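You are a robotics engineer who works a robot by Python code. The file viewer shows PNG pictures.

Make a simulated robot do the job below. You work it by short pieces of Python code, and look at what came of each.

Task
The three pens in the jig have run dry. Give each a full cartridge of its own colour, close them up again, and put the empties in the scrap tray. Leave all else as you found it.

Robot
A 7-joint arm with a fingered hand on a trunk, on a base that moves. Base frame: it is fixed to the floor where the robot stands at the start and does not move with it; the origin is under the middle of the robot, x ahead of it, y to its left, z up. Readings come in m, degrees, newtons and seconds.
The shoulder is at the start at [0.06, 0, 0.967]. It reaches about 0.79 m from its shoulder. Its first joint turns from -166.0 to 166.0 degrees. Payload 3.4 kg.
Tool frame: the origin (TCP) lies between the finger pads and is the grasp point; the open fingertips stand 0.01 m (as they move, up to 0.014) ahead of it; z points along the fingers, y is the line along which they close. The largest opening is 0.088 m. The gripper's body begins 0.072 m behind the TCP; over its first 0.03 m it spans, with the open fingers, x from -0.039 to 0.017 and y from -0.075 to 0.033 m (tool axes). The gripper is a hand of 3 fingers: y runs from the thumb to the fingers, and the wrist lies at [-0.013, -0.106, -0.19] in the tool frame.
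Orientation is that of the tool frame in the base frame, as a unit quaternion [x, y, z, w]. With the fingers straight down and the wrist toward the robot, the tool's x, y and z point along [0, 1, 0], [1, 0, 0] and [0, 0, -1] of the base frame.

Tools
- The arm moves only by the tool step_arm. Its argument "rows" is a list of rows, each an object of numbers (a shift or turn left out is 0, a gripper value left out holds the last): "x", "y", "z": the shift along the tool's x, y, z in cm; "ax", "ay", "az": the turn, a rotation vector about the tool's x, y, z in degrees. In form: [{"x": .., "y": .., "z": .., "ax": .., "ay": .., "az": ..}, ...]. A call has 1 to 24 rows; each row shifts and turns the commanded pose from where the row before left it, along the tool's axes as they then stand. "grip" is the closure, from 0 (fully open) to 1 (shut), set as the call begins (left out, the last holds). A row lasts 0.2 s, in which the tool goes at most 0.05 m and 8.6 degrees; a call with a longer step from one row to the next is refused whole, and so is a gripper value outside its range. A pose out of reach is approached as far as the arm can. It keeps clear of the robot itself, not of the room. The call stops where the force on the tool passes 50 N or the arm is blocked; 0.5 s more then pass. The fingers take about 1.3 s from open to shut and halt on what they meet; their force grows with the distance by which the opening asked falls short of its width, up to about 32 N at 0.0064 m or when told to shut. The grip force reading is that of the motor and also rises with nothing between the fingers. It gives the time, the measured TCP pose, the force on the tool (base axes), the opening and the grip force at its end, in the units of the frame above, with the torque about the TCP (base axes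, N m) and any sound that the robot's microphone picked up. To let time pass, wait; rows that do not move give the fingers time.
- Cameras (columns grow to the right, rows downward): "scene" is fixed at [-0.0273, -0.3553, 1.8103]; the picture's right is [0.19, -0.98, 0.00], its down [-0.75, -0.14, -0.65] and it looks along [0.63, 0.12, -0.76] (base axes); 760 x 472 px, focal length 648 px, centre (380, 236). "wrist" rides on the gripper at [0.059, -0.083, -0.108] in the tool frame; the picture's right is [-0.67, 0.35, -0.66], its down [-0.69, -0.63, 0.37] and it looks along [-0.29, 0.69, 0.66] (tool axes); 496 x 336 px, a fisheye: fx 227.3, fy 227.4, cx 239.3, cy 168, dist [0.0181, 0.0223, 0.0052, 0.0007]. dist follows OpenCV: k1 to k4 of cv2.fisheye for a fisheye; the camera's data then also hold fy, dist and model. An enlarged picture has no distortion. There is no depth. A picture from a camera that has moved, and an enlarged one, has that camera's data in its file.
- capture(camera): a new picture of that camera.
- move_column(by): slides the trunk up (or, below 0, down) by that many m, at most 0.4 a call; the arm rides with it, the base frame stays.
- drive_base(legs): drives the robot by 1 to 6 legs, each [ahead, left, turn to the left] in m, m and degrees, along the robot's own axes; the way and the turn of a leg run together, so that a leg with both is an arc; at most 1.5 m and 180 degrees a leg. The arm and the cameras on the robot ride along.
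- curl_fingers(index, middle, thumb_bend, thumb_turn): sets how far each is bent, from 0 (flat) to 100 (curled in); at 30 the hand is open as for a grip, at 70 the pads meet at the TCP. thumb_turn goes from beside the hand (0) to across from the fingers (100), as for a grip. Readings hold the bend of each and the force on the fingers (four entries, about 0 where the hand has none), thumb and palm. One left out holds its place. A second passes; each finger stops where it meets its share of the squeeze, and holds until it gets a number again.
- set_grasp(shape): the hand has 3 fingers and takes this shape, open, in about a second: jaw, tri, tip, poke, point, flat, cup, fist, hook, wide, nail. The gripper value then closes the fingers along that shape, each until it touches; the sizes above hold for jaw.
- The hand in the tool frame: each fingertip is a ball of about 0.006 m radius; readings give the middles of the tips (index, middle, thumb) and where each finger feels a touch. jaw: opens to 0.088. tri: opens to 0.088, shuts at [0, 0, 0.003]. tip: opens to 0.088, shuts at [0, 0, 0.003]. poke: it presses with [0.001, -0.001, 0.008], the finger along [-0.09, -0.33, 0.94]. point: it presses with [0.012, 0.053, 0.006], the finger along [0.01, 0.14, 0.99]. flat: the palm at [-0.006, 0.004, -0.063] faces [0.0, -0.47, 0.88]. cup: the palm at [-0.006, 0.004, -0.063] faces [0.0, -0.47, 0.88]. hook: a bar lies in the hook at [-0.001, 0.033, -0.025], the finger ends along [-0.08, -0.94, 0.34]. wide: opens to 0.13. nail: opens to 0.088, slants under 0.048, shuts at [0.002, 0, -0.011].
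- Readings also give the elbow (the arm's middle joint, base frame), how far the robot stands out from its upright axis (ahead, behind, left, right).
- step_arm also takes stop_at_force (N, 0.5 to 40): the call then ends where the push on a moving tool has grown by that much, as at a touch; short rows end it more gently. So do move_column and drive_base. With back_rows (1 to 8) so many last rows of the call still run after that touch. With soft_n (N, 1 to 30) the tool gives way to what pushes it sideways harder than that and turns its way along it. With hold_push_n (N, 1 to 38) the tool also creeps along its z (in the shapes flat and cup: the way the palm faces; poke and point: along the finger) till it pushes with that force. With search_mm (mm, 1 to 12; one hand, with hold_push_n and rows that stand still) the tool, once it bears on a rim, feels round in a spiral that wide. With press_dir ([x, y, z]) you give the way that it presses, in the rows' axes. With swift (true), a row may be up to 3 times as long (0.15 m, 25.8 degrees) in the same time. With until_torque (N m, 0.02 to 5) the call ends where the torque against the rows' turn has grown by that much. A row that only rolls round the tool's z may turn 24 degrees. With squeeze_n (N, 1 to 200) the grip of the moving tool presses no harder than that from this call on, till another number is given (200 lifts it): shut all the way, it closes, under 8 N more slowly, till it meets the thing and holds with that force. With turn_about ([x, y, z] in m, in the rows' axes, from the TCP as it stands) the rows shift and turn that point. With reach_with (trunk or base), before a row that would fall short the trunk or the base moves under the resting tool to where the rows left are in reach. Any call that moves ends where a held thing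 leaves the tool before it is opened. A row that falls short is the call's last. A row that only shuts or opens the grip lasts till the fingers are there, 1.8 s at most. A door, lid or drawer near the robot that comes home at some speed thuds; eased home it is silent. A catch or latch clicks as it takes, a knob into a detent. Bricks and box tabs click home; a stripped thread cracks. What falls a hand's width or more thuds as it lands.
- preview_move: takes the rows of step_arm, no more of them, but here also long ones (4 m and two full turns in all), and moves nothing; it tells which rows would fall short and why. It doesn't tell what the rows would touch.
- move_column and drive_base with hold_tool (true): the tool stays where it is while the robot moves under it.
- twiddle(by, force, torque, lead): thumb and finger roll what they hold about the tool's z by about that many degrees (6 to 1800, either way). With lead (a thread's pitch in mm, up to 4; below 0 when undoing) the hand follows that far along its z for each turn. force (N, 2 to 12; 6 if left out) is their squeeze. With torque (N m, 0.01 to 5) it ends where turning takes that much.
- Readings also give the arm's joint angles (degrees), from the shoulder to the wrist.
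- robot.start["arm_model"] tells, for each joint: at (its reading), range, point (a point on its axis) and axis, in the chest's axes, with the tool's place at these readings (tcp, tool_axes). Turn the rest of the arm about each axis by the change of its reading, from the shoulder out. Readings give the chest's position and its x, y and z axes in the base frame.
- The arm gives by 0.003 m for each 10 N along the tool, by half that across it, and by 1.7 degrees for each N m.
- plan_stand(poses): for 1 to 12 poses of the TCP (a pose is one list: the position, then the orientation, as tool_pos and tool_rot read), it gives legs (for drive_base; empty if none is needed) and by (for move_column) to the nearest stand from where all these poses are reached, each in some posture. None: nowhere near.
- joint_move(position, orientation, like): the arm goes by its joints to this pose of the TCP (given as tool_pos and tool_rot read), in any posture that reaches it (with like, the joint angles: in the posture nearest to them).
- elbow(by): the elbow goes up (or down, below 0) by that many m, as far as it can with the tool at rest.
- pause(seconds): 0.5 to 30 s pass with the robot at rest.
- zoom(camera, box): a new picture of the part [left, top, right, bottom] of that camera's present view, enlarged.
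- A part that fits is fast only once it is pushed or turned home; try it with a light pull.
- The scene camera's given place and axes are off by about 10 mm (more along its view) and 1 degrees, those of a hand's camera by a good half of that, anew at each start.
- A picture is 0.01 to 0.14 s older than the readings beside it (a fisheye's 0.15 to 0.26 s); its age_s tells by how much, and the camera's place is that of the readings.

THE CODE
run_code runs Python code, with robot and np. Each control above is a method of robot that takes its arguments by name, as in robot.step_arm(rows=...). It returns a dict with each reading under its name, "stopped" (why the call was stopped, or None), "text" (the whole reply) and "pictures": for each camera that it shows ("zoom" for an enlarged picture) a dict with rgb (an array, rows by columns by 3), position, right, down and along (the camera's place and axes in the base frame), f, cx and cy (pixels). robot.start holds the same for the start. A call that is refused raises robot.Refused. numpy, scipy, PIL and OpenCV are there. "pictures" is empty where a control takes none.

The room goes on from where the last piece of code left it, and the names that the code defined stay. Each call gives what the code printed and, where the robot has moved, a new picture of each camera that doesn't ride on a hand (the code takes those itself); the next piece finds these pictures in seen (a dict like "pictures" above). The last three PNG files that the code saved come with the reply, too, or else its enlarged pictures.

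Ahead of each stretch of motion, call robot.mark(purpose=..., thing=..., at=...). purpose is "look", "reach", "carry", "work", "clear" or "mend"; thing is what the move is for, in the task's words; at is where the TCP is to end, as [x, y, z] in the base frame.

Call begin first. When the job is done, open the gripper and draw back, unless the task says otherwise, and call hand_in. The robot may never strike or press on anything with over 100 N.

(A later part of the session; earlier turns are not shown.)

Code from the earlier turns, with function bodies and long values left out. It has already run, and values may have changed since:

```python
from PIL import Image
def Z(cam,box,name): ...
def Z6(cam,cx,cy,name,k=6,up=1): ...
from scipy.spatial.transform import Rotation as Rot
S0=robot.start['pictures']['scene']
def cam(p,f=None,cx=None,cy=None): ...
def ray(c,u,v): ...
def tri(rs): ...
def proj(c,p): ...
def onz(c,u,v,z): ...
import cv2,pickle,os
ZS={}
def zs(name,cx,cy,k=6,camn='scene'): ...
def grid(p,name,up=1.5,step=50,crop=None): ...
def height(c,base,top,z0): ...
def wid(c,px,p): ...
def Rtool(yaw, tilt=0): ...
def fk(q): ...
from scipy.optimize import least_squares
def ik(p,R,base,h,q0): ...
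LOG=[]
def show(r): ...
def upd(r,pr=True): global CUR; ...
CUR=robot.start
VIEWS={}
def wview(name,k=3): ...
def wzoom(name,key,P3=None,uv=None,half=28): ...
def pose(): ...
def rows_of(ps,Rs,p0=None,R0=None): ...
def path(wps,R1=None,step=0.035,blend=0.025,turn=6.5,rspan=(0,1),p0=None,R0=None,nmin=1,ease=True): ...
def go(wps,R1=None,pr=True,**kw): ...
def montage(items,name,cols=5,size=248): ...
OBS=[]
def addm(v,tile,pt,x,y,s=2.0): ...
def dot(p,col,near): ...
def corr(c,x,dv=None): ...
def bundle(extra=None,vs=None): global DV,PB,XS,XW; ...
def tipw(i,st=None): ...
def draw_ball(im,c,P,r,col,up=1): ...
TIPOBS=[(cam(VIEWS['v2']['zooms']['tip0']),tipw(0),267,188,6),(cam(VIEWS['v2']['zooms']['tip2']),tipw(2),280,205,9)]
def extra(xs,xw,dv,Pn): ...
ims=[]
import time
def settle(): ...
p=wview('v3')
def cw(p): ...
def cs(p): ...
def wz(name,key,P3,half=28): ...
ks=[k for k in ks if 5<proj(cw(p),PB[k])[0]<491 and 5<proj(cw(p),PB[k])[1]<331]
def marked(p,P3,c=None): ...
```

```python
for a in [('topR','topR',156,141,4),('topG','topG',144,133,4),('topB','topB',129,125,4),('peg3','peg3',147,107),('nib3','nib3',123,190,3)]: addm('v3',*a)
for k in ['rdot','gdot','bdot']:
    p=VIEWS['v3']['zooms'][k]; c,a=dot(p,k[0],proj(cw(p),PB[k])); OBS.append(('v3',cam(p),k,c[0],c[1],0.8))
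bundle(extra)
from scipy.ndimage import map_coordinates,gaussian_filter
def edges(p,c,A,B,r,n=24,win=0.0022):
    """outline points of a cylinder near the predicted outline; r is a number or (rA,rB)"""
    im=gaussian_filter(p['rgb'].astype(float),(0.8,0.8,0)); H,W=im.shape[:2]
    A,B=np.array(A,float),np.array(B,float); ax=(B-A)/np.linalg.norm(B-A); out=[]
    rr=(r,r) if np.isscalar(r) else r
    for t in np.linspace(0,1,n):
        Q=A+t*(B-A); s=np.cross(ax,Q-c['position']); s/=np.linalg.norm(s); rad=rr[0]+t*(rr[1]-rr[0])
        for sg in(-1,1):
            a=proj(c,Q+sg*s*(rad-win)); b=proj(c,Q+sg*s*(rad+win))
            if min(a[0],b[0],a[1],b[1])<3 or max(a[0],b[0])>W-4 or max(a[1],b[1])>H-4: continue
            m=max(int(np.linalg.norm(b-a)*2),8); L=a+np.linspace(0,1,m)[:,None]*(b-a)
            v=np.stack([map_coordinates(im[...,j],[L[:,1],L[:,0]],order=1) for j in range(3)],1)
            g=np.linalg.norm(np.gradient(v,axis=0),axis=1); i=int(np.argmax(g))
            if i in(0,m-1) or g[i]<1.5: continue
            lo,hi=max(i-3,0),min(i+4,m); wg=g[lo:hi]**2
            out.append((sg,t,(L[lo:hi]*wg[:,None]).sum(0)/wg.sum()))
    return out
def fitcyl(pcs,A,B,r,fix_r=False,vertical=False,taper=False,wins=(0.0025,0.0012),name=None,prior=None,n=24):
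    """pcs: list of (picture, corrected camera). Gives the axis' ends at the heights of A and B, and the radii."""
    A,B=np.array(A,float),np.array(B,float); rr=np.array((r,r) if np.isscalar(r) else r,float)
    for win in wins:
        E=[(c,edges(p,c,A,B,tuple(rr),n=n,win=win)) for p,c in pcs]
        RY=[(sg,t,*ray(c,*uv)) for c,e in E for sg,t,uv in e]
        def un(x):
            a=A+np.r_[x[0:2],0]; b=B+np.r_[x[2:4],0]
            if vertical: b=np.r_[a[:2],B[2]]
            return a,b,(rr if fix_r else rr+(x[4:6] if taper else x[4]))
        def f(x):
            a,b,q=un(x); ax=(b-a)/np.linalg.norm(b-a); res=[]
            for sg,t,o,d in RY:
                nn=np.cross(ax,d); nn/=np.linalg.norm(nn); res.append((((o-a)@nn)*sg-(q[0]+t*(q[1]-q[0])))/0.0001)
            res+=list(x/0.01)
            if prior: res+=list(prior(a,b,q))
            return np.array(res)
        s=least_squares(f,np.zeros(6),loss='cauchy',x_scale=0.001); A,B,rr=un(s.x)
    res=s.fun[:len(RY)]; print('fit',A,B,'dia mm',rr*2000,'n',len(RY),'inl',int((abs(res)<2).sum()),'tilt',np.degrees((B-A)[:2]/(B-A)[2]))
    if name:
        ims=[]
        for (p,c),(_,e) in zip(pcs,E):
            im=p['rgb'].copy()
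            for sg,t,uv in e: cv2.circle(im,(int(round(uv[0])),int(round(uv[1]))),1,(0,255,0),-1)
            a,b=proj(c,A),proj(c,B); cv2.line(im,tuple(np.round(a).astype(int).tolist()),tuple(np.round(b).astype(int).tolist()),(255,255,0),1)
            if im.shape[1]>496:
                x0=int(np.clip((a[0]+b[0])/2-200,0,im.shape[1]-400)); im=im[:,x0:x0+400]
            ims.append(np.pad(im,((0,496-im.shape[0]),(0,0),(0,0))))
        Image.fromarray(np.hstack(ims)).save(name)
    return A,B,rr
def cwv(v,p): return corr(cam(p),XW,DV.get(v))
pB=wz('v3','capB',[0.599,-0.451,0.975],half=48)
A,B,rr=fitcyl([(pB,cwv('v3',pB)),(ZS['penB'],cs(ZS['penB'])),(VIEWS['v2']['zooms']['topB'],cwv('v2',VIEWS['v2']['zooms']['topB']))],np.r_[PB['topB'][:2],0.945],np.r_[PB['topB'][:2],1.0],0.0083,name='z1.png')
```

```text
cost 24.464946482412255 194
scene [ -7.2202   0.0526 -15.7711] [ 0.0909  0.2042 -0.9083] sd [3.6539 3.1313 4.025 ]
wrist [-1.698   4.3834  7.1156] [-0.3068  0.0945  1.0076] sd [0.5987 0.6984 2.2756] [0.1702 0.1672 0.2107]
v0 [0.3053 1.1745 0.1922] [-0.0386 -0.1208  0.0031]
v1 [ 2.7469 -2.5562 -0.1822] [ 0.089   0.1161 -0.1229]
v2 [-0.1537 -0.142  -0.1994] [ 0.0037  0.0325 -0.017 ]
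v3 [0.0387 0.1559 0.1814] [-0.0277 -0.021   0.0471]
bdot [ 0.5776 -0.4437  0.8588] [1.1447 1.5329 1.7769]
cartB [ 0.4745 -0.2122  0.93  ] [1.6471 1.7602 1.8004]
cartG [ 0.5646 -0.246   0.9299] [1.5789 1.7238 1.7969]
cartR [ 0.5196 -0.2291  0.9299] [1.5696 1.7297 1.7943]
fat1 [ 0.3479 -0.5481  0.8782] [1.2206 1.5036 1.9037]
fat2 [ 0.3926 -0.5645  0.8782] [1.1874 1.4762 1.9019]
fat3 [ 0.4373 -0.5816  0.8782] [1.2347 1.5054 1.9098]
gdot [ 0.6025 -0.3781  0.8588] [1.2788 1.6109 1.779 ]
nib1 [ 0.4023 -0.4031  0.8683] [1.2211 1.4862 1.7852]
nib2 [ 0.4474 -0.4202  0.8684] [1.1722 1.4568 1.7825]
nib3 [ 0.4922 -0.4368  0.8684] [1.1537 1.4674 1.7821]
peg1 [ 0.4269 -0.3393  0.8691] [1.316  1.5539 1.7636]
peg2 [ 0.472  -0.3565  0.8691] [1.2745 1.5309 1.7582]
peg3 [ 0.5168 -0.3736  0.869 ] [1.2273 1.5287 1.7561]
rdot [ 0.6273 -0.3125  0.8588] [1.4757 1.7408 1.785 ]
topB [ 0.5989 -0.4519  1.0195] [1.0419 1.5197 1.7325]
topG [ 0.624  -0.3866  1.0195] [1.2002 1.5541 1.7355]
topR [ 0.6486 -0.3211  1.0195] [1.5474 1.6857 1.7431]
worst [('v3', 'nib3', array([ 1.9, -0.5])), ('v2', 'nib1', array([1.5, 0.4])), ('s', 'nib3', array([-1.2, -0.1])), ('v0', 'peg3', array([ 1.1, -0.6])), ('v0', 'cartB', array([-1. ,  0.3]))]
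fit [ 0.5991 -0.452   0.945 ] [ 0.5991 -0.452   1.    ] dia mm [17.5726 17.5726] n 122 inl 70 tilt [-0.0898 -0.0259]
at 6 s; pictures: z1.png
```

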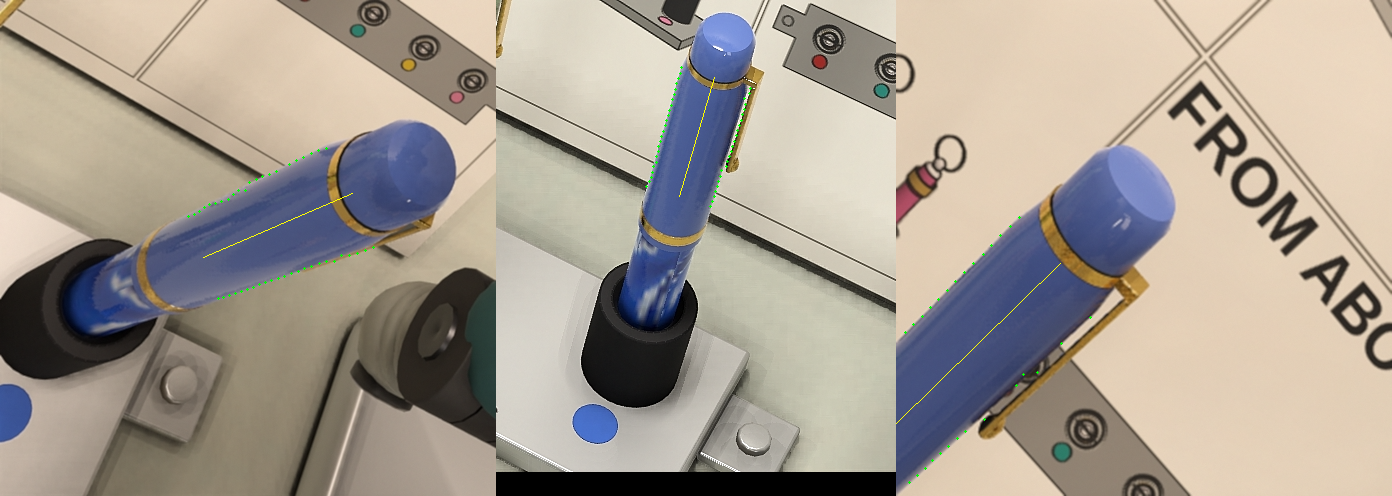

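```python
p=wzoom('v3','mid',uv=(285,190),half=32); c=cw(p)
tp,tR=pose()
im=p['rgb'].copy()
def tw(v): 
    tp,tR=pose(); return tp+tR.apply(v)
for y in np.arange(-0.01,0.041,0.01):
    for z in np.arange(-0.05,-0.009,0.01):
        u,v=proj(c,tw([-0.007,y,z])); cv2.circle(im,(int(u),int(v)),2,(255,255,0),-1); cv2.putText(im,'%d,%d'%(round(y*1000),round(z*1000)),(int(u)+2,int(v)-3),0,0.35,(255,255,0),1)
draw_ball(im,c,tipw(1),0.006,(0,255,0))
Image.fromarray(im).resize((900,900),Image.LANCZOS).save('z1.png')
q=Z6('scene',512,262,'z2.png',k=6)
```

```text
at 6 s; pictures: z1.png, z2.png
```

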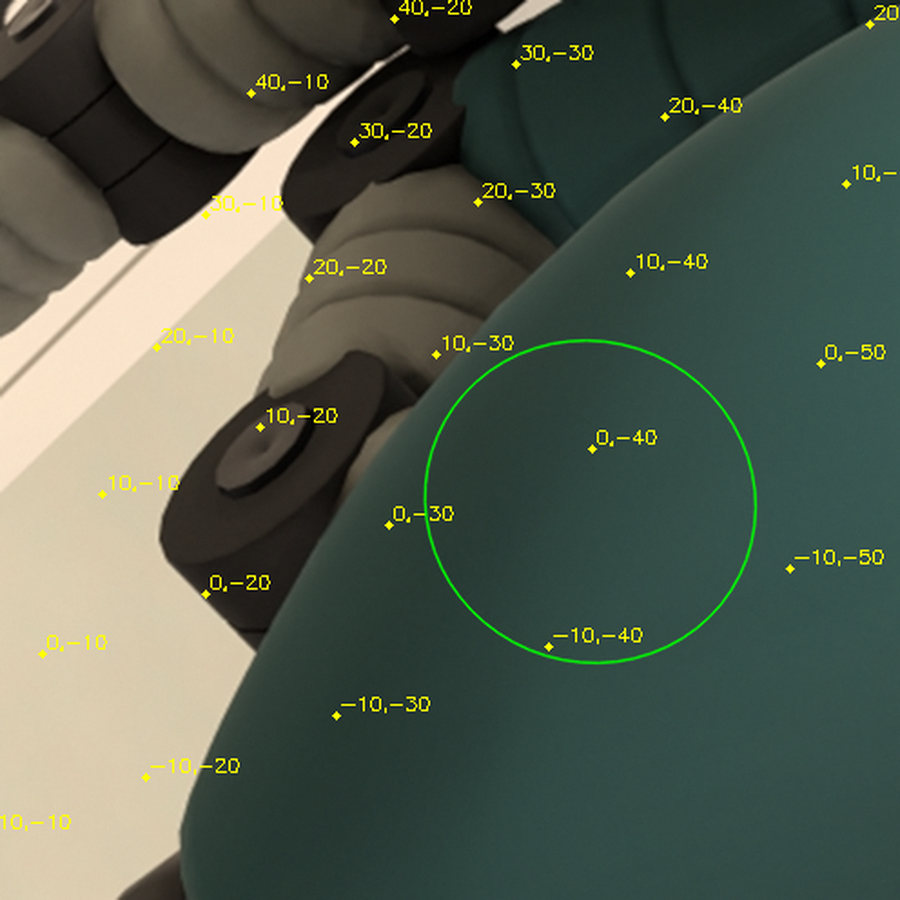

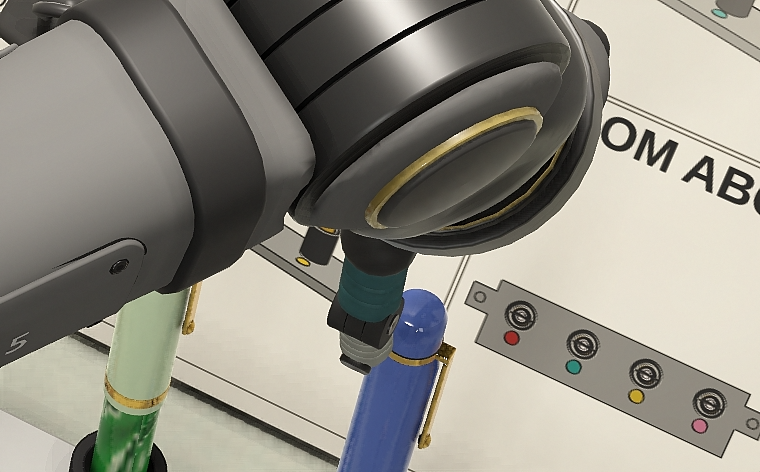

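```python
PEN={'B':np.array([0.5991,-0.4520]),'G':PB['topG'][:2].copy(),'R':PB['topR'][:2].copy()}
ZCAP=1.002
robot.mark(purpose='reach',thing="the blue pen's cap",at=[*PEN['B'],ZCAP])
r=go([[*PEN['B'],ZCAP]],Rtool(-30),grip=0.62,step=0.02)
r=upd(robot.step_arm(rows=[{}],grip=1,squeeze_n=20))
print(r['text'])
settle()
p=wview('v4'); q=wz('v4','grip',tw([0,0,0.02]),half=70); Image.fromarray(q['rgb']).resize((800,800),Image.LANCZOS).save('z1.png')
```

```text
{'stopped': None, 'clock': 7.0, 'tool_pos': [0.5999, -0.4525, 1.0044], 'tool_rot': [0.867, 0.499, -0.003, 0.0], 'wrist_force': [0.1, -1.3, 0.0], 'moment': [0.01, 0.0, 0.0], 'finger_gap': 0.0298, 'grasp_force': 0.0, 'finger forces': [0.1, 0.0, 0.0, 0.0, 0.0, 0.0], 'fingertips': [[0.0005, 0.0214, 0.0039], [-0.0064, -0.0027, -0.0387], [0.0001, -0.0223, 0.0032]], 'joint angles': [9.4, 35.1, -48.5, 65.8, 41.2, 55.6, -27.4]}
  extra {"joints allow a turn about the tool's z of": [70.0, -50.0]}
  rows 3 pos err mm [ 0.8 -0.5  2.4] rot err [-0.1718  0.2976 -0.155 ]
{'stopped': None, 'clock': 8.6, 'tool_pos': [0.6004, -0.453, 1.004], 'tool_rot': [0.867, 0.498, -0.003, 0.0], 'wrist_force': [1.3, -0.5, -1.3], 'moment': [-0.02, -0.04, 0.0], 'finger_gap': 0.0097, 'grasp_force': 20.3, 'finger forces': [20.6, 0.1, 0.0, 0.1, 18.7, 0.1], 'fingertips': [[0.0016, 0.0101, 0.0035], [-0.0068, -0.0031, -0.0452], [0.0003, -0.0139, 0.0015]], 'joint angles': [9.4, 35.1, -48.4, 65.8, 41.3, 55.5, -27.4]}
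  extra {'mean force': [1.11, -0.68, -0.02], 'touch': [[0.0007, 0.0084, 0.0027], None, [0.0003, -0.0105, 0.0025]], "joints allow a turn about the tool's z of": [70.0, -50.0]}
clock: 8.6
tool_pos: [0.6004, -0.453, 1.004]
tool_rot: [0.867, 0.498, -0.003, 0.0]
wrist_force: [1.3, -0.5, -1.3]
mean force: [1.11, -0.68, -0.02]
moment: [-0.02, -0.04, 0.0]
finger_gap: 0.0097
grasp_force: 20.3
shape: tip
bend: [65.0, 97.0, 63.0, 100.0]
finger forces: [20.6, 0.1, 0.0, 0.1, 18.7, 0.1]
fingertips: [[0.0016, 0.0101, 0.0035], [-0.0068, -0.0031, -0.0452], [0.0003, -0.0139, 0.0015]]
touch: [[0.0007, 0.0084, 0.0027], -, [0.0003, -0.0105, 0.0025]]
joint angles: [9.4, 35.1, -48.4, 65.8, 41.3, 55.5, -27.4]
elbow: [0.3001, -0.1737, 1.167]
joints allow a turn about the tool's z of: [70.0, -50.0]
trunk travel left (down, up): [-0.44, 0.15]
robot x, y, heading: [0.0798, -0.1176, -0.0]
stands out: [0.557, 0.276, 0.27, 0.367]
chest position: [0.0793, -0.1193, 0.9651]
chest axes: [[1.0, 0.0, -0.0001], [0.0, 1.0, 0.0001], [0.0001, -0.0001, 1.0]]
at 9 s; pictures: scene, z1.png
```

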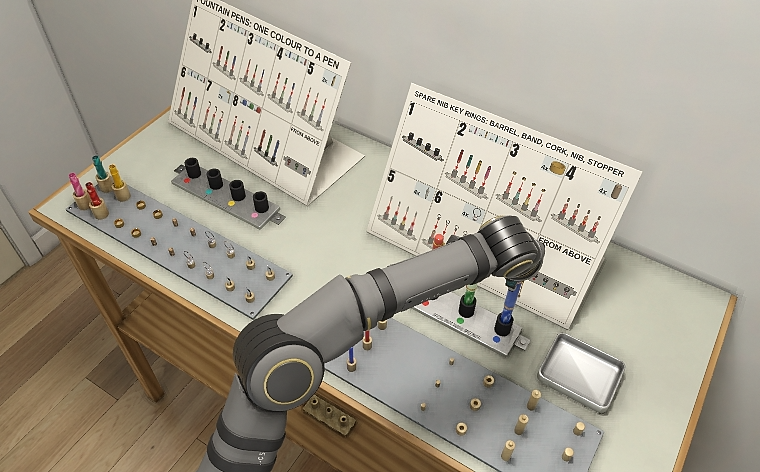

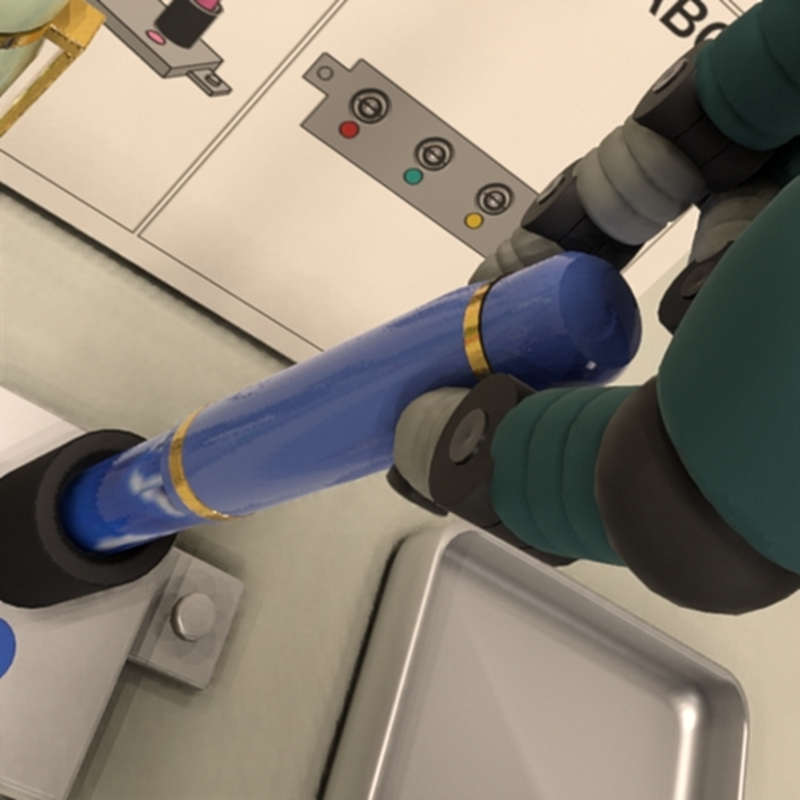

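```python
GRIP={}
GRIP['capB']=pose()
p0,R0=pose()
robot.mark(purpose='work',thing="the blue pen's cap",at=list(p0+[0,0,0.012]))
r=go([p0+[0,0,0.012]],step=0.003,ease=False,stop_at_force=18)
print(r['text'])
settle()
p=wview('v5'); q=wz('v5','grip',tw([0,0,0.03]),half=70); Image.fromarray(q['rgb']).resize((800,800),Image.LANCZOS).save('z1.png')
q=Z6('scene',505,308,'z2.png')
```

```text
{'stopped': None, 'clock': 10.0, 'tool_pos': [0.5995, -0.4521, 1.015], 'tool_rot': [0.867, 0.499, -0.003, 0.0], 'wrist_force': [-0.1, -0.5, 0.0], 'moment': [-0.04, 0.02, 0.0], 'finger_gap': 0.0096, 'grasp_force': 20.2, 'finger forces': [19.6, 0.0, 0.0, 0.0, 19.0, 0.0], 'fingertips': [[0.0016, 0.0101, 0.0035], [-0.0063, -0.0025, -0.0488], [0.0003, -0.0139, 0.0015]], 'joint angles': [10.1, 35.2, -48.6, 63.3, 40.9, 57.6, -26.4]}
  extra {'touch': [[0.0012, 0.0069, 0.0044], None, [0.0, -0.0103, 0.0021]], "joints allow a turn about the tool's z of": [70.0, -40.0], 'heard': 'pop'}
  rows 5 pos err mm [-0.9  0.9 -1. ] rot err None
clock: 10.0
tool_pos: [0.5995, -0.4521, 1.015]
tool_rot: [0.867, 0.499, -0.003, 0.0]
wrist_force: [-0.1, -0.5, 0.0]
moment: [-0.04, 0.02, 0.0]
finger_gap: 0.0096
grasp_force: 20.2
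shape: tip
bend: [65.0, 100.0, 63.0, 100.0]
finger forces: [19.6, 0.0, 0.0, 0.0, 19.0, 0.0]
fingertips: [[0.0016, 0.0101, 0.0035], [-0.0063, -0.0025, -0.0488], [0.0003, -0.0139, 0.0015]]
touch: [[0.0012, 0.0069, 0.0044], -, [0.0, -0.0103, 0.0021]]
joint angles: [10.1, 35.2, -48.6, 63.3, 40.9, 57.6, -26.4]
elbow: [0.3014, -0.174, 1.1663]
joints allow a turn about the tool's z of: [70.0, -40.0]
trunk travel left (down, up): [-0.44, 0.15]
robot x, y, heading: [0.0797, -0.1176, -0.0]
stands out: [0.556, 0.276, 0.27, 0.367]
chest position: [0.0791, -0.119, 0.9652]
chest axes: [[1.0, 0.0, 0.0001], [0.0, 1.0, -0.0001], [-0.0001, 0.0001, 1.0]]
heard: pop
at 10 s; pictures: scene, z1.png, z2.png
```

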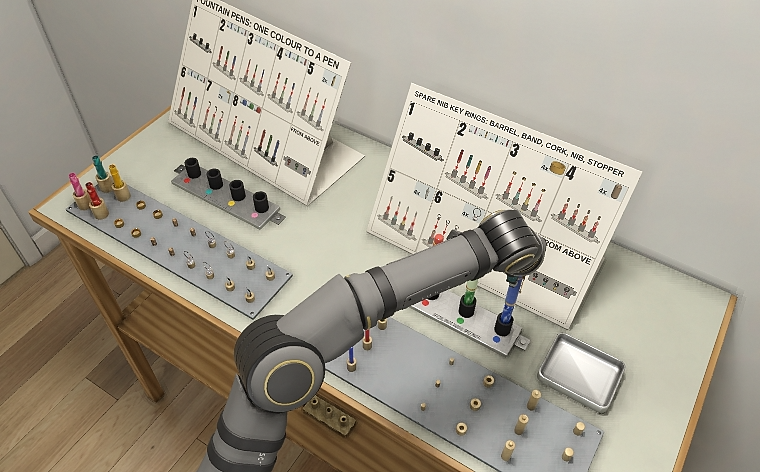

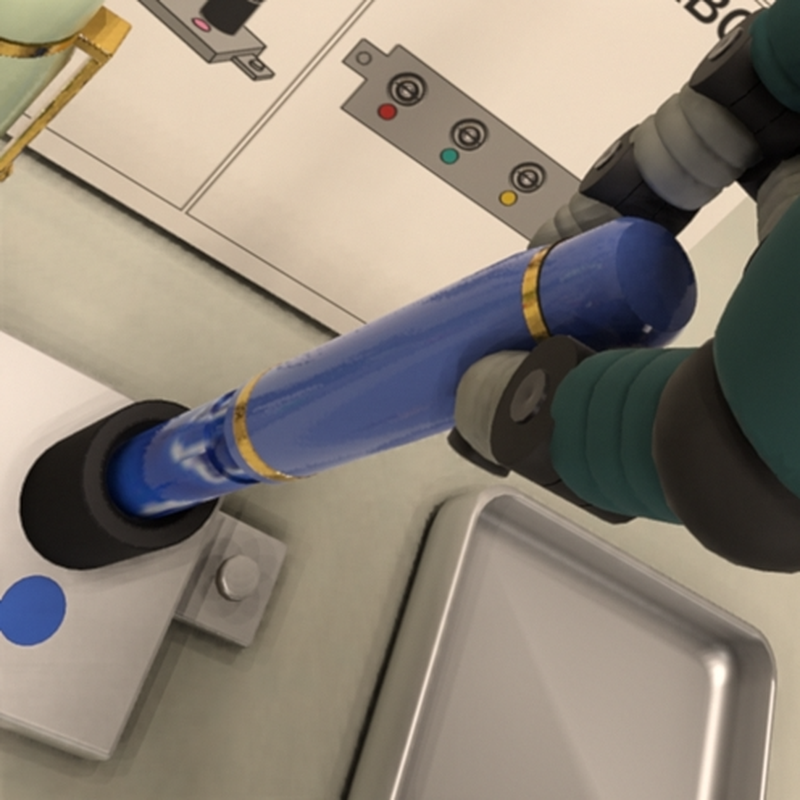

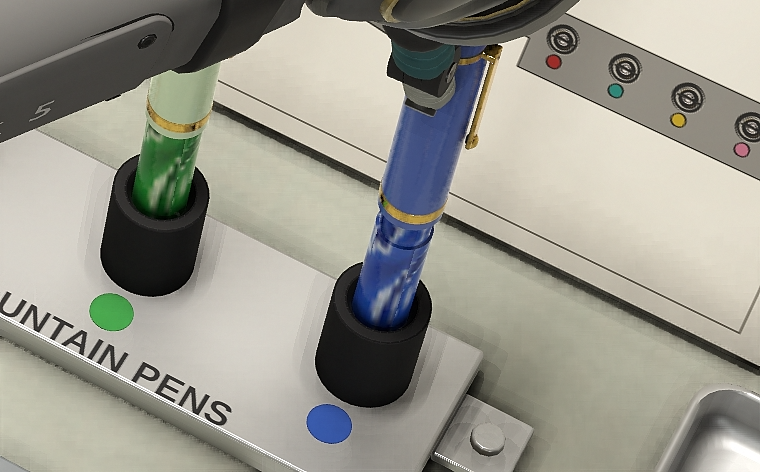

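```python
CMD=list(pose()); ERR=[]
def integrate(rows):
    p,R=CMD
    for w in rows:
        p=p+R.apply([w.get(k,0)/100 for k in 'xyz']); R=R*Rot.from_rotvec([w.get(k,0) for k in('ax','ay','az')],degrees=True)
    CMD[0],CMD[1]=p,R
def go(wps,R1=None,pr=True,frm='meas',**kw):
    pk={k:kw.pop(k) for k in ['step','blend','turn','rspan','nmin','ease'] if k in kw}
    tail=kw.pop('tail',0)
    if frm=='cmd': pk.update(p0=CMD[0],R0=CMD[1])
    rows=path(wps,R1,**pk)+[{}]*tail; assert len(rows)<=24,len(rows)
    r=upd(robot.step_arm(rows=rows,**kw),False); integrate(rows)
    p,R=pose(); e=(p-CMD[0])*1000; er=(R*CMD[1].inv()).as_rotvec(degrees=True); ERR.append(np.r_[e,er])
    if r['stopped'] or 'hold_push_n' in kw or 'soft_n' in kw: CMD[0],CMD[1]=p,R
    if pr:
        brief(r); print('  rows',len(rows),'target err',np.round((p-np.array(wps[-1]))*1000,1),'rot',None if R1 is None else np.round((R*R1.inv()).as_rotvec(degrees=True),2),'| vs cmd',np.round(e,1),np.round(er,2))
    return r
def brief(r):
    print({k:r[k] for k in ['stopped','clock','tool_pos','wrist_force','mean force','finger_gap','finger forces','fingertips','heard','joint angles'] if r.get(k) is not None})
FAT=PB['fat3'].copy()
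p0,R0=pose()
robot.mark(purpose='carry',thing="the blue pen's cap",at=[FAT[0],FAT[1],0.963])
r=go([[p0[0],p0[1],1.108],[FAT[0],FAT[1],1.01],[FAT[0],FAT[1],0.963]],Rtool(-30),blend=[0.018,0.03],step=0.03)
settle()
p=wview('v6'); Image.fromarray(p['rgb']).resize((992,672),Image.LANCZOS).save('z1.png')
q=wz('v6','cap',tw([0,0,0.045]),half=50); qs=Z6('scene',*proj(cs(S0),tw([0,0,0.05])),'z2.png')
qn=Z6('scene',510,300,'z3.png')
```

```text
{'clock': 13.9, 'tool_pos': [0.4369, -0.5819, 0.9609], 'wrist_force': [-0.9, -0.1, -0.5], 'finger_gap': 0.008, 'finger forces': [18.4, 0.0, 0.0, 0.0, 18.4, 0.1], 'fingertips': [[0.0001, 0.0101, 0.004], [-0.0063, -0.0025, -0.0488], [0.0015, -0.0133, 0.0022]], 'joint angles': [36.7, 34.5, -42.6, 72.8, 54.2, 58.4, -58.9]}
  rows 13 target err [-0.4 -0.3 -2.1] rot [0.04 0.16 0.  ] | vs cmd [-0.4 -0.3 -2.1] [0.04 0.16 0.  ]
at 14 s; pictures: scene, z1.png, z2.png, z3.png
```

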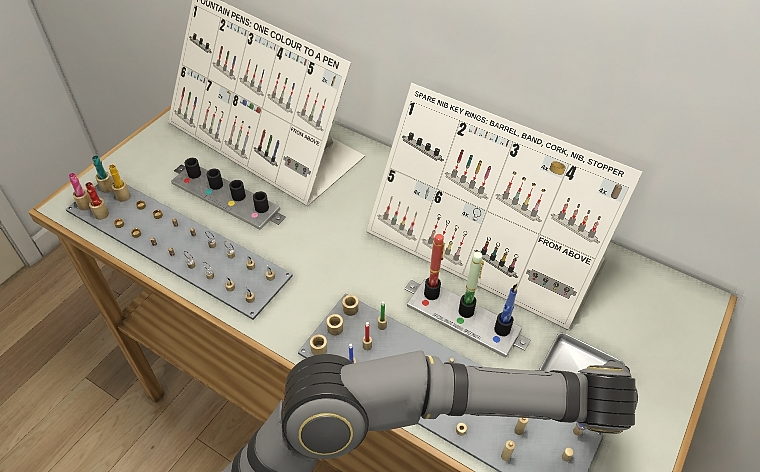

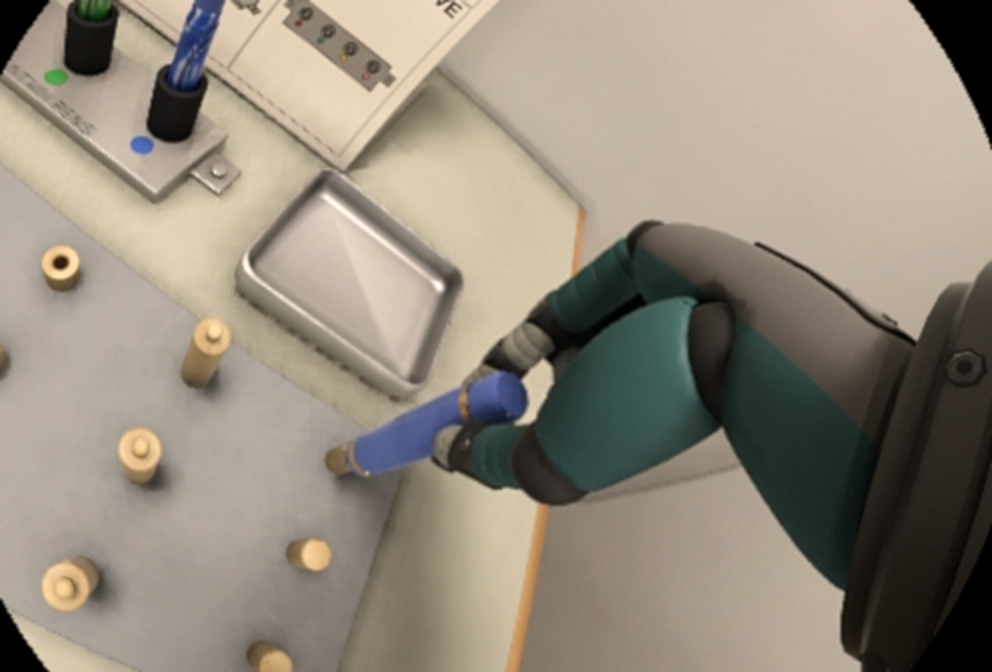

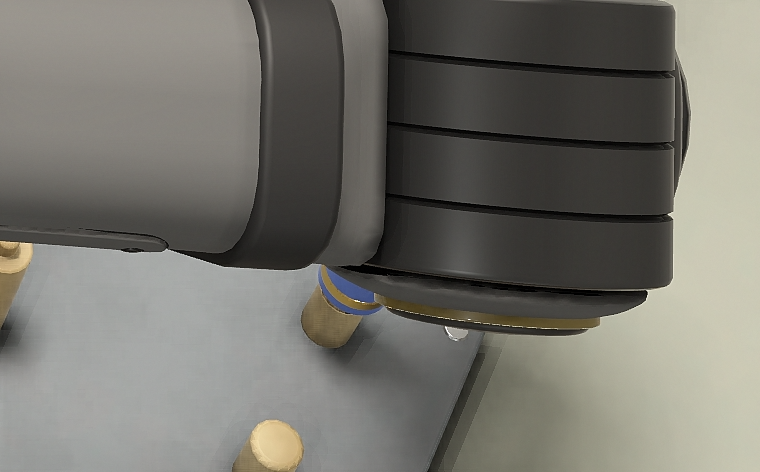

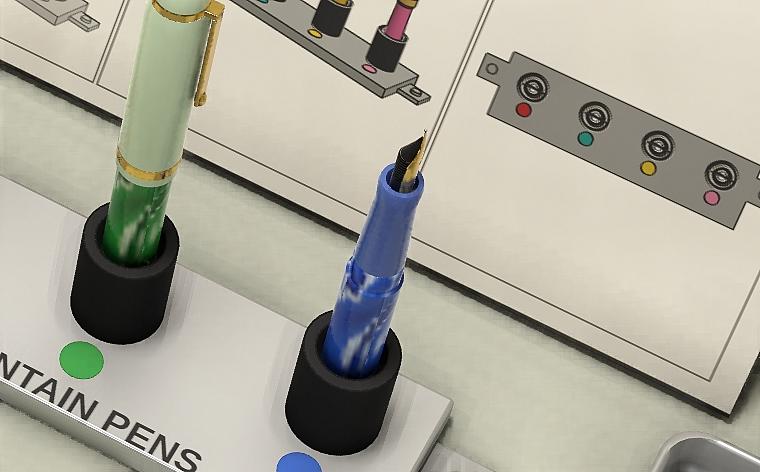

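```python
def ring(im,c,C,r,col=(0,255,0),ax=(0,0,1),up=1):
    ax=np.array(ax,float); a=np.cross(ax,[1,0.1,0]); a/=np.linalg.norm(a); b=np.cross(ax,a)
    pts=np.array([proj(c,np.array(C)+r*(np.cos(t)*a+np.sin(t)*b)) for t in np.linspace(0,2*np.pi,48)])
    cv2.polylines(im,[np.round(((pts+0.5)*up-0.5)*16).astype(np.int32)],True,col,1,cv2.LINE_AA,4)
q2=wz('v6','mouth',np.r_[FAT[:2],0.885],half=24)
tp,tR=pose()
A,B,rr=fitcyl([(q,cw(q)),(q2,cw(q2))],tw([0,-0.001,0.064]),tw([0,-0.001,0.012]),0.0087,fix_r=True,name='z1.png',wins=(0.003,0.0012))
A2,B2,rr2=fitcyl([(q2,cw(q2)),(ZS['posts'],cs(ZS['posts'])),(qs,cs(qs))],np.r_[FAT[:2],0.856],np.r_[FAT[:2],0.872],0.0066,vertical=True,name='z2.png')
im=qn['rgb'].copy(); c=cs(qn)
for z in np.arange(0.90,1.011,0.01):
    u,v=proj(c,np.r_[PEN['B'],z]); cv2.circle(im,(int(round(u)),int(round(v))),1,(255,0,0),-1); cv2.putText(im,'%.2f'%z,(int(u)+40,int(v)+4),0,0.4,(255,0,0),1)
Image.fromarray(im[100:460,260:520]).resize((780,1080),Image.LANCZOS).save('z3.png')
```

```text
fit [ 0.4343 -0.577   0.8969] [ 0.436  -0.5784  0.9489] dia mm [17.4 17.4] n 79 inl 62 tilt [ 1.8769 -1.5237]
fit [ 0.4393 -0.5826  0.856 ] [ 0.4393 -0.5826  0.872 ] dia mm [13.1394 13.1394] n 130 inl 83 tilt [0. 0.]
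at 14 s; pictures: z1.png, z2.png, z3.png
```

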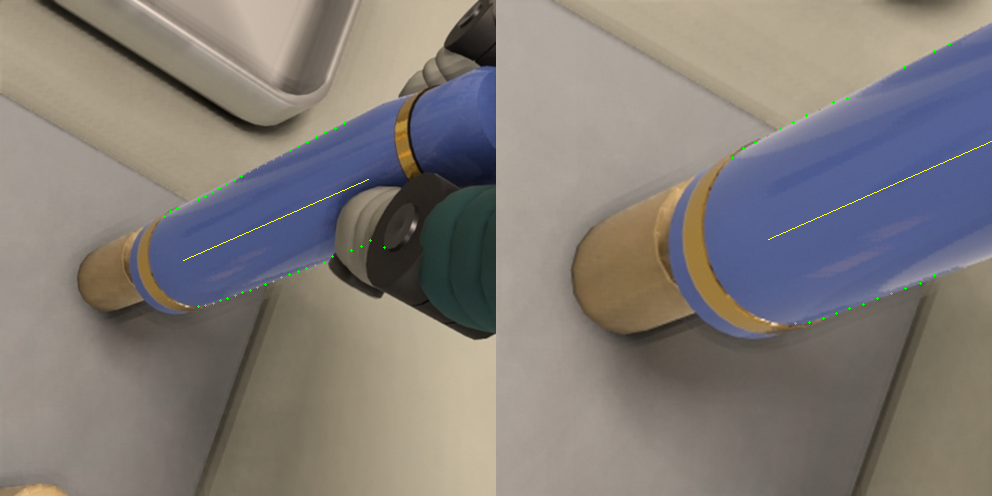

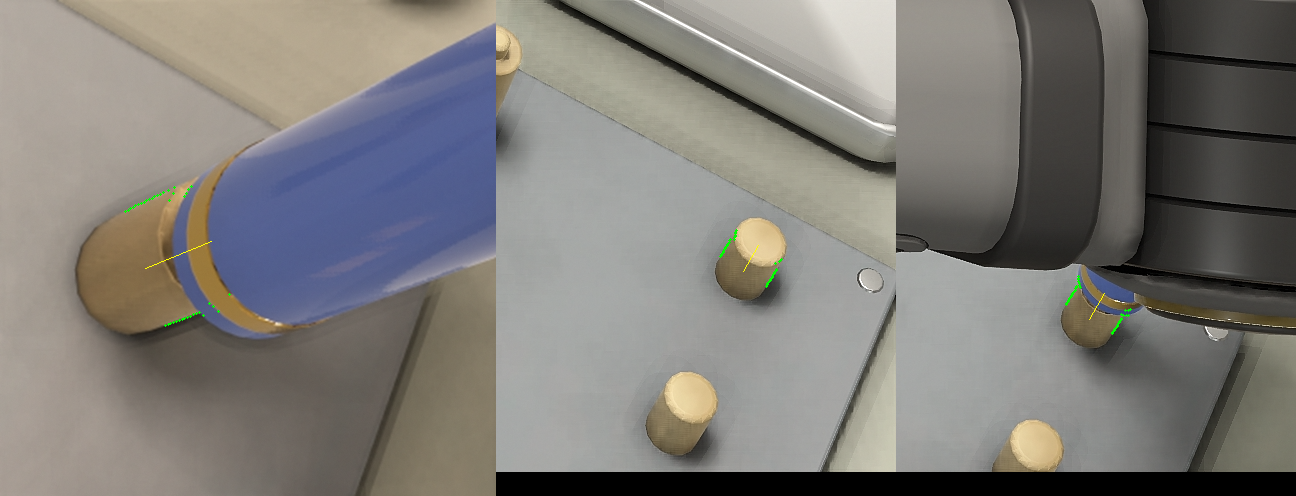

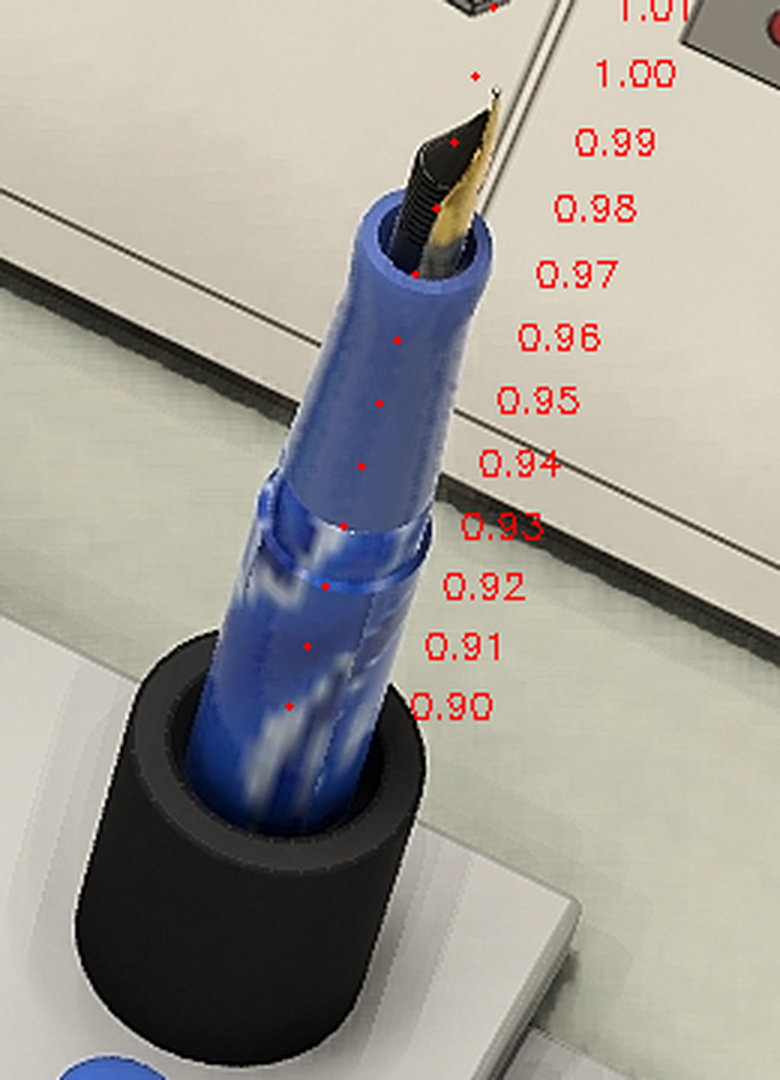

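```python
def circ_pts(C,r,ax,c,angs):
    ax=np.array(ax,float)/np.linalg.norm(ax); a=np.array(c['position'])-C; a=a-ax*(a@ax); a/=np.linalg.norm(a); b=np.cross(ax,a)
    return np.array([proj(c,C+r*(np.cos(t)*a+np.sin(t)*b)) for t in np.radians(angs)])
def circ_edges(p,c,C,r,ax=(0,0,1),arc=(-70,70),win=6,n=21,sc=None,sign=0):
    """edge points near a circle's picture; sc maps rgb to a number whose step outward has this sign"""
    im=gaussian_filter(p['rgb'].astype(float),(0.7,0.7,0)); H,W=im.shape[:2]
    an=np.linspace(*arc,n); P0=circ_pts(C,r,ax,c,an); P1=circ_pts(C,r,ax,c,an+1); ce=proj(c,C); out=[]
    for a,b in zip(P0,P1):
        t=(b-a)/np.linalg.norm(b-a); nn=np.array([t[1],-t[0]]); nn*=np.sign(nn@(a-ce))
        L=a+np.linspace(-win,win,int(4*win)+1)[:,None]*nn
        if L.min()<2 or L[:,0].max()>W-3 or L[:,1].max()>H-3: continue
        v=np.stack([map_coordinates(im[...,j],[L[:,1],L[:,0]],order=1) for j in range(3)],1)
        g=np.linalg.norm(np.gradient(v,axis=0),axis=1) if sc is None else sign*np.gradient(sc(v))
        i=int(np.argmax(g))
        if i in(0,len(g)-1) or g[i]<1.0: continue
        lo,hi=max(i-2,0),min(i+3,len(g)); wg=np.maximum(g[lo:hi],0)**2; out.append((L[lo:hi]*wg[:,None]).sum(0)/wg.sum())
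    return np.array(out).reshape(-1,2)
def circ_res(c,C,r,ax,E):
    if len(E)==0: return np.zeros(0)
    ax=np.array(ax,float)/np.linalg.norm(ax); out=[]
    for uv in E:
        o,d=ray(c,*uv); Q=o+d*((C-o)@ax)/(d@ax); v=Q-C; rho=np.linalg.norm(v); tan=np.cross(ax,v/rho)
        nn=np.cross(tan,d); nn/=np.linalg.norm(nn); out.append((rho-r)*abs(nn@(v/rho)))
    return np.array(out)
def fitcirc(pcs,C,r,free='xy',ax=(0,0,1),arc=(-70,70),wins=(10,4),sc=None,sign=0,name=None,quiet=False):
    C=np.array(C,float)
    for win in wins:
        E=[circ_edges(p,c,C,r,ax,arc,win,sc=sc,sign=sign) for p,c in pcs]
        m=np.array([k in free for k in 'xyzr'],float)
        f=lambda x: np.r_[np.concatenate([circ_res(c,C+(x*m)[:3],r+(x*m)[3],ax,e) for (p,c),e in zip(pcs,E)])/0.0001,x/0.01]
        s=least_squares(f,np.zeros(4),loss='cauchy',x_scale=0.001); C=C+(s.x*m)[:3]; r=r+(s.x*m)[3]
    if not quiet: print('circle',C,'dia mm %.2f'%(r*2000),'n',len(s.fun)-4,'inl',int((abs(s.fun[:-4])<1.5).sum()))
    if name:
        ims=[]
        for (p,c),e in zip(pcs,E):
            u,v=proj(c,C); h=int(max(40,2.2*np.ptp(circ_pts(C,r,ax,c,np.arange(0,360,20)),axis=0).max()/2)); up=400/(2*h)
            M=np.array([[up,0,200-up*u],[0,up,200-up*v]]); im=cv2.warpAffine(p['rgb'],M,(400,400),flags=cv2.INTER_CUBIC)
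            pts=circ_pts(C,r,ax,c,np.arange(0,361,6))*up+M[:,2]; cv2.polylines(im,[np.round(pts*16).astype(np.int32)],True,(0,255,255),1,cv2.LINE_AA,4)
            for uv in e: cv2.circle(im,tuple(np.round(uv*up+M[:,2]).astype(int).tolist()),2,(255,0,0),-1)
            ims.append(im)
        Image.fromarray(np.hstack(ims)).save(name)
    return C,r
gold=lambda v: v[:,0]-v[:,2]
g4=VIEWS['v4']['zooms']['grip']
Cb,rb=fitcirc([(g4,cw(g4)),(ZS['penB'],cs(ZS['penB'])),(pB,cwv('v3',pB))],np.r_[PEN['B'],0.934],0.0086,free='xyzr',sc=gold,sign=1,name='z1.png')
tp4,tR4=VIEWS['v4']['pos'],Rot.from_quat(VIEWS['v4']['rot']); print('band in tool',tR4.inv().apply(Cb-tp4))
Cn=tw(tR4.inv().apply(Cb-tp4)); print('expected now',Cn)
C1,_=fitcirc([(q2,cw(q2))],Cn,rb,free='xy',sc=gold,sign=1,wins=(25,6),name='z2.png')
C2,_=fitcirc([(q2,cw(q2)),(qs,cs(qs))],C1,rb,free='xyz',sc=gold,sign=1,wins=(8,4),name='z2.png')
Cp,rp=fitcirc([(q2,cw(q2)),(qs,cs(qs))],np.r_[A2[:2],0.851],0.0066,free='xyz',wins=(12,4),name='z3.png')
```

```text
circle [ 0.5982 -0.4532  0.9352] dia mm 17.96 n 36 inl 24
band in tool [-0.0009 -0.0016  0.0688]
expected now [ 0.4349 -0.5818  0.8921]
circle [ 0.4366 -0.5815  0.8921] dia mm 17.96 n 21 inl 20
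circle [ 0.4366 -0.5814  0.8924] dia mm 17.96 n 40 inl 28
circle [ 0.4395 -0.5825  0.8526] dia mm 13.20 n 42 inl 35
at 14 s; pictures: z1.png, z2.png, z3.png
```

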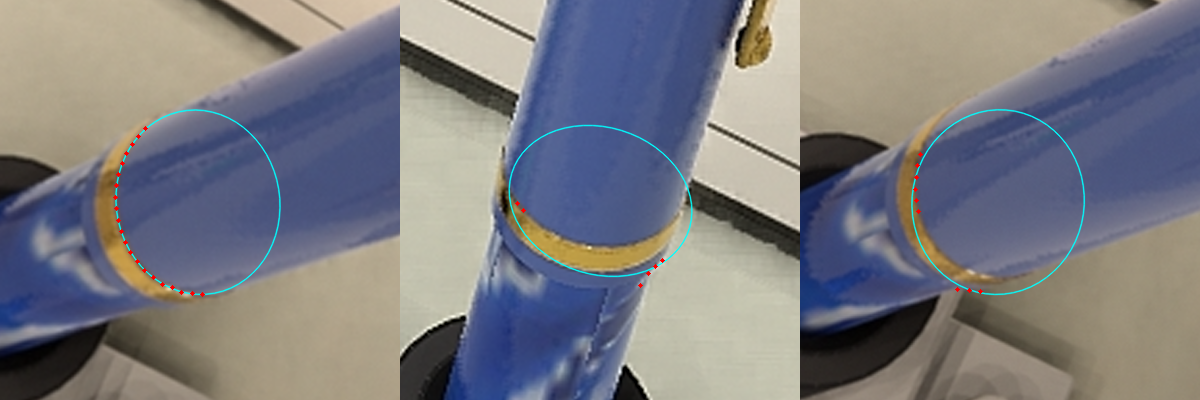

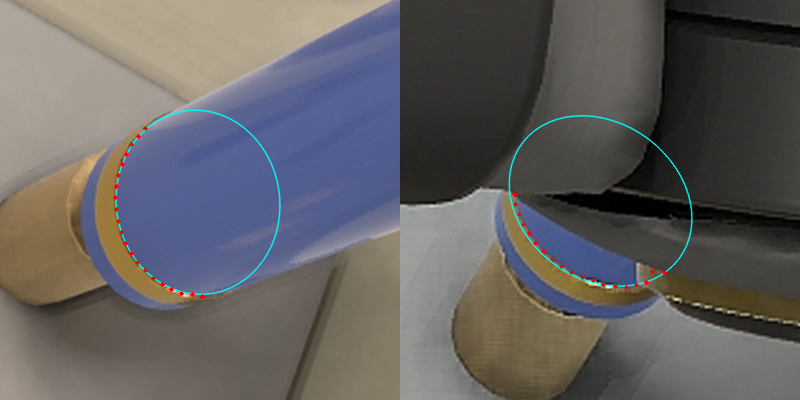

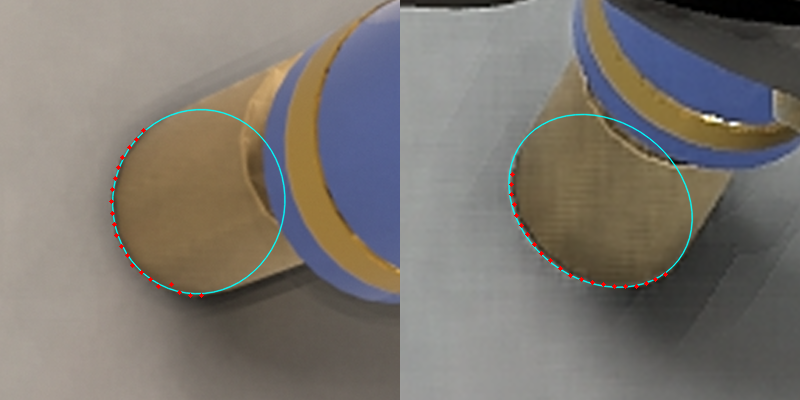

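```python
p0,R0=pose(); d=np.r_[Cp[:2]-C2[:2],0]; FATM=Cp.copy()
robot.mark(purpose='carry',thing="the blue pen's cap",at=list(p0+d+[0,0,-0.0335]))
r=go([p0+d+[0,0,-0.005]],nmin=2)
tgt=p0+d; e=(pose()[0]-tgt)[:2]
if np.linalg.norm(e)<0.0012:
    r=go([np.r_[tgt[:2],pose()[0][2]-0.003],tgt+[0,0,-0.036]],step=0.005,ease=False,blend=0.001,stop_at_force=4)
settle()
p=wview('v7'); q=wz('v7','cap',tw([0,0,0.045]),half=50); Image.fromarray(q['rgb']).resize((800,800),Image.LANCZOS).save('z1.png')
```

```text
{'clock': 14.7, 'tool_pos': [0.4404, -0.5835, 0.9566], 'wrist_force': [-0.2, -0.1, -0.6], 'finger_gap': 0.0082, 'finger forces': [18.4, 0.0, 0.0, 0.1, 18.3, 0.0], 'fingertips': [[0.0001, 0.0101, 0.004], [-0.0063, -0.0025, -0.0488], [0.0015, -0.0133, 0.0022]], 'joint angles': [36.9, 35.2, -42.2, 72.2, 54.5, 58.1, -58.7]}
  rows 2 target err [ 0.6 -0.5  0.7] rot None | vs cmd [ 0.1 -0.7 -1.4] [0.1  0.06 0.  ]
{'stopped': "stopped in row 7: the force on the tool changed by as much as was asked; the commanded pose now lies on the row's line, as far along as the tool got", 'clock': 16.9, 'tool_pos': [0.4409, -0.5829, 0.9282], 'wrist_force': [0.5, -0.2, 2.0], 'finger_gap': 0.0083, 'finger forces': [20.0, 0.0, 0.1, 0.0, 19.6, 0.0], 'fingertips': [[0.0017, 0.0104, 0.0038], [-0.0063, -0.0025, -0.0488], [-0.0001, -0.0131, 0.0017]], 'joint angles': [37.1, 35.7, -40.4, 76.6, 56.3, 54.0, -62.4]}
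  rows 7 target err [1.1 0.1 3.3] rot None | vs cmd [ 1.2 -0.6  1.9] [0.1  0.06 0.  ]
at 17 s; pictures: scene, z1.png
```

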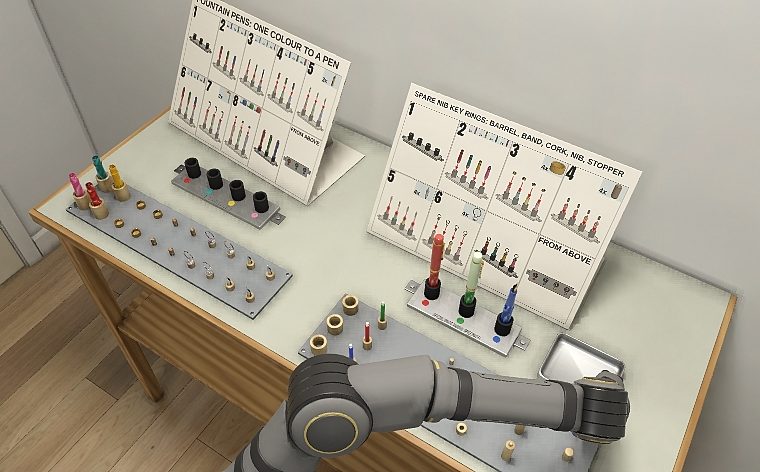

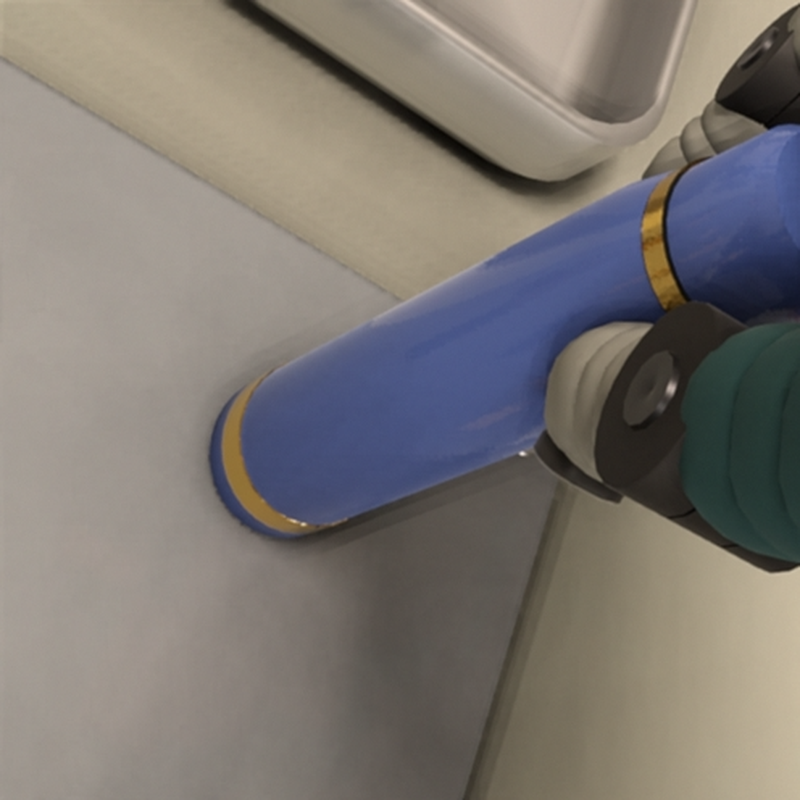

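```python
PARK={'cap':pose()}
for l in LOG: print(l['clock'],l['bend'],l['finger_gap'],l['fingertips'][1])
def fingerview(v,name,x=-0.001,p=None,st=None):
    p=p or wzoom(v,'mid',uv=(280,180),half=36); c=cw(p); im=cv2.resize(p['rgb'],None,fx=1.8,fy=1.8,interpolation=cv2.INTER_CUBIC)
    im=(255*(im/255.)**0.7).astype(np.uint8)
    tp,tR=VIEWS[v]['pos'],Rot.from_quat(VIEWS[v]['rot'])
    for y in np.arange(-0.01,0.031,0.01):
        for z in np.arange(-0.05,-0.009,0.01):
            u,vv=proj(c,tp+tR.apply([x,y,z]))*1.8; cv2.circle(im,(int(u),int(vv)),2,(255,255,0),-1); cv2.putText(im,'%d,%d'%(round(y*1000),round(z*1000)),(int(u)+2,int(vv)-3),0,0.45,(255,255,0),1)
    Image.fromarray(im).save(name)
fingerview('v7','z1.png'); fingerview('v3','z2.png',p=VIEWS['v3']['zooms']['mid']); fingerview('v4','z3.png',p=VIEWS['v4']['zooms']['grip'])
```

```text
1.4 [30.0, 30.0, 30.0, 97.0] 0.0876 [-0.0094, 0.05, 0.0026]
2.3 [31.0, 92.0, 30.0, 97.0] 0.088 [-0.0073, -0.0034, -0.0376]
4.0 [47.0, 93.0, 48.0, 100.0] 0.0485 [-0.007, -0.0028, -0.0403]
5.8 [47.0, 93.0, 48.0, 100.0] 0.0485 [-0.007, -0.0028, -0.0403]
7.0 [54.0, 93.0, 56.0, 100.0] 0.0298 [-0.0064, -0.0027, -0.0387]
8.6 [65.0, 97.0, 63.0, 100.0] 0.0097 [-0.0068, -0.0031, -0.0452]
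10.0 [65.0, 100.0, 63.0, 100.0] 0.0096 [-0.0063, -0.0025, -0.0488]
13.9 [65.0, 100.0, 63.0, 100.0] 0.008 [-0.0063, -0.0025, -0.0488]
14.7 [64.0, 100.0, 63.0, 100.0] 0.0082 [-0.0063, -0.0025, -0.0488]
16.9 [65.0, 100.0, 62.0, 100.0] 0.0083 [-0.0063, -0.0025, -0.0488]
at 17 s; pictures: z1.png, z2.png, z3.png
```

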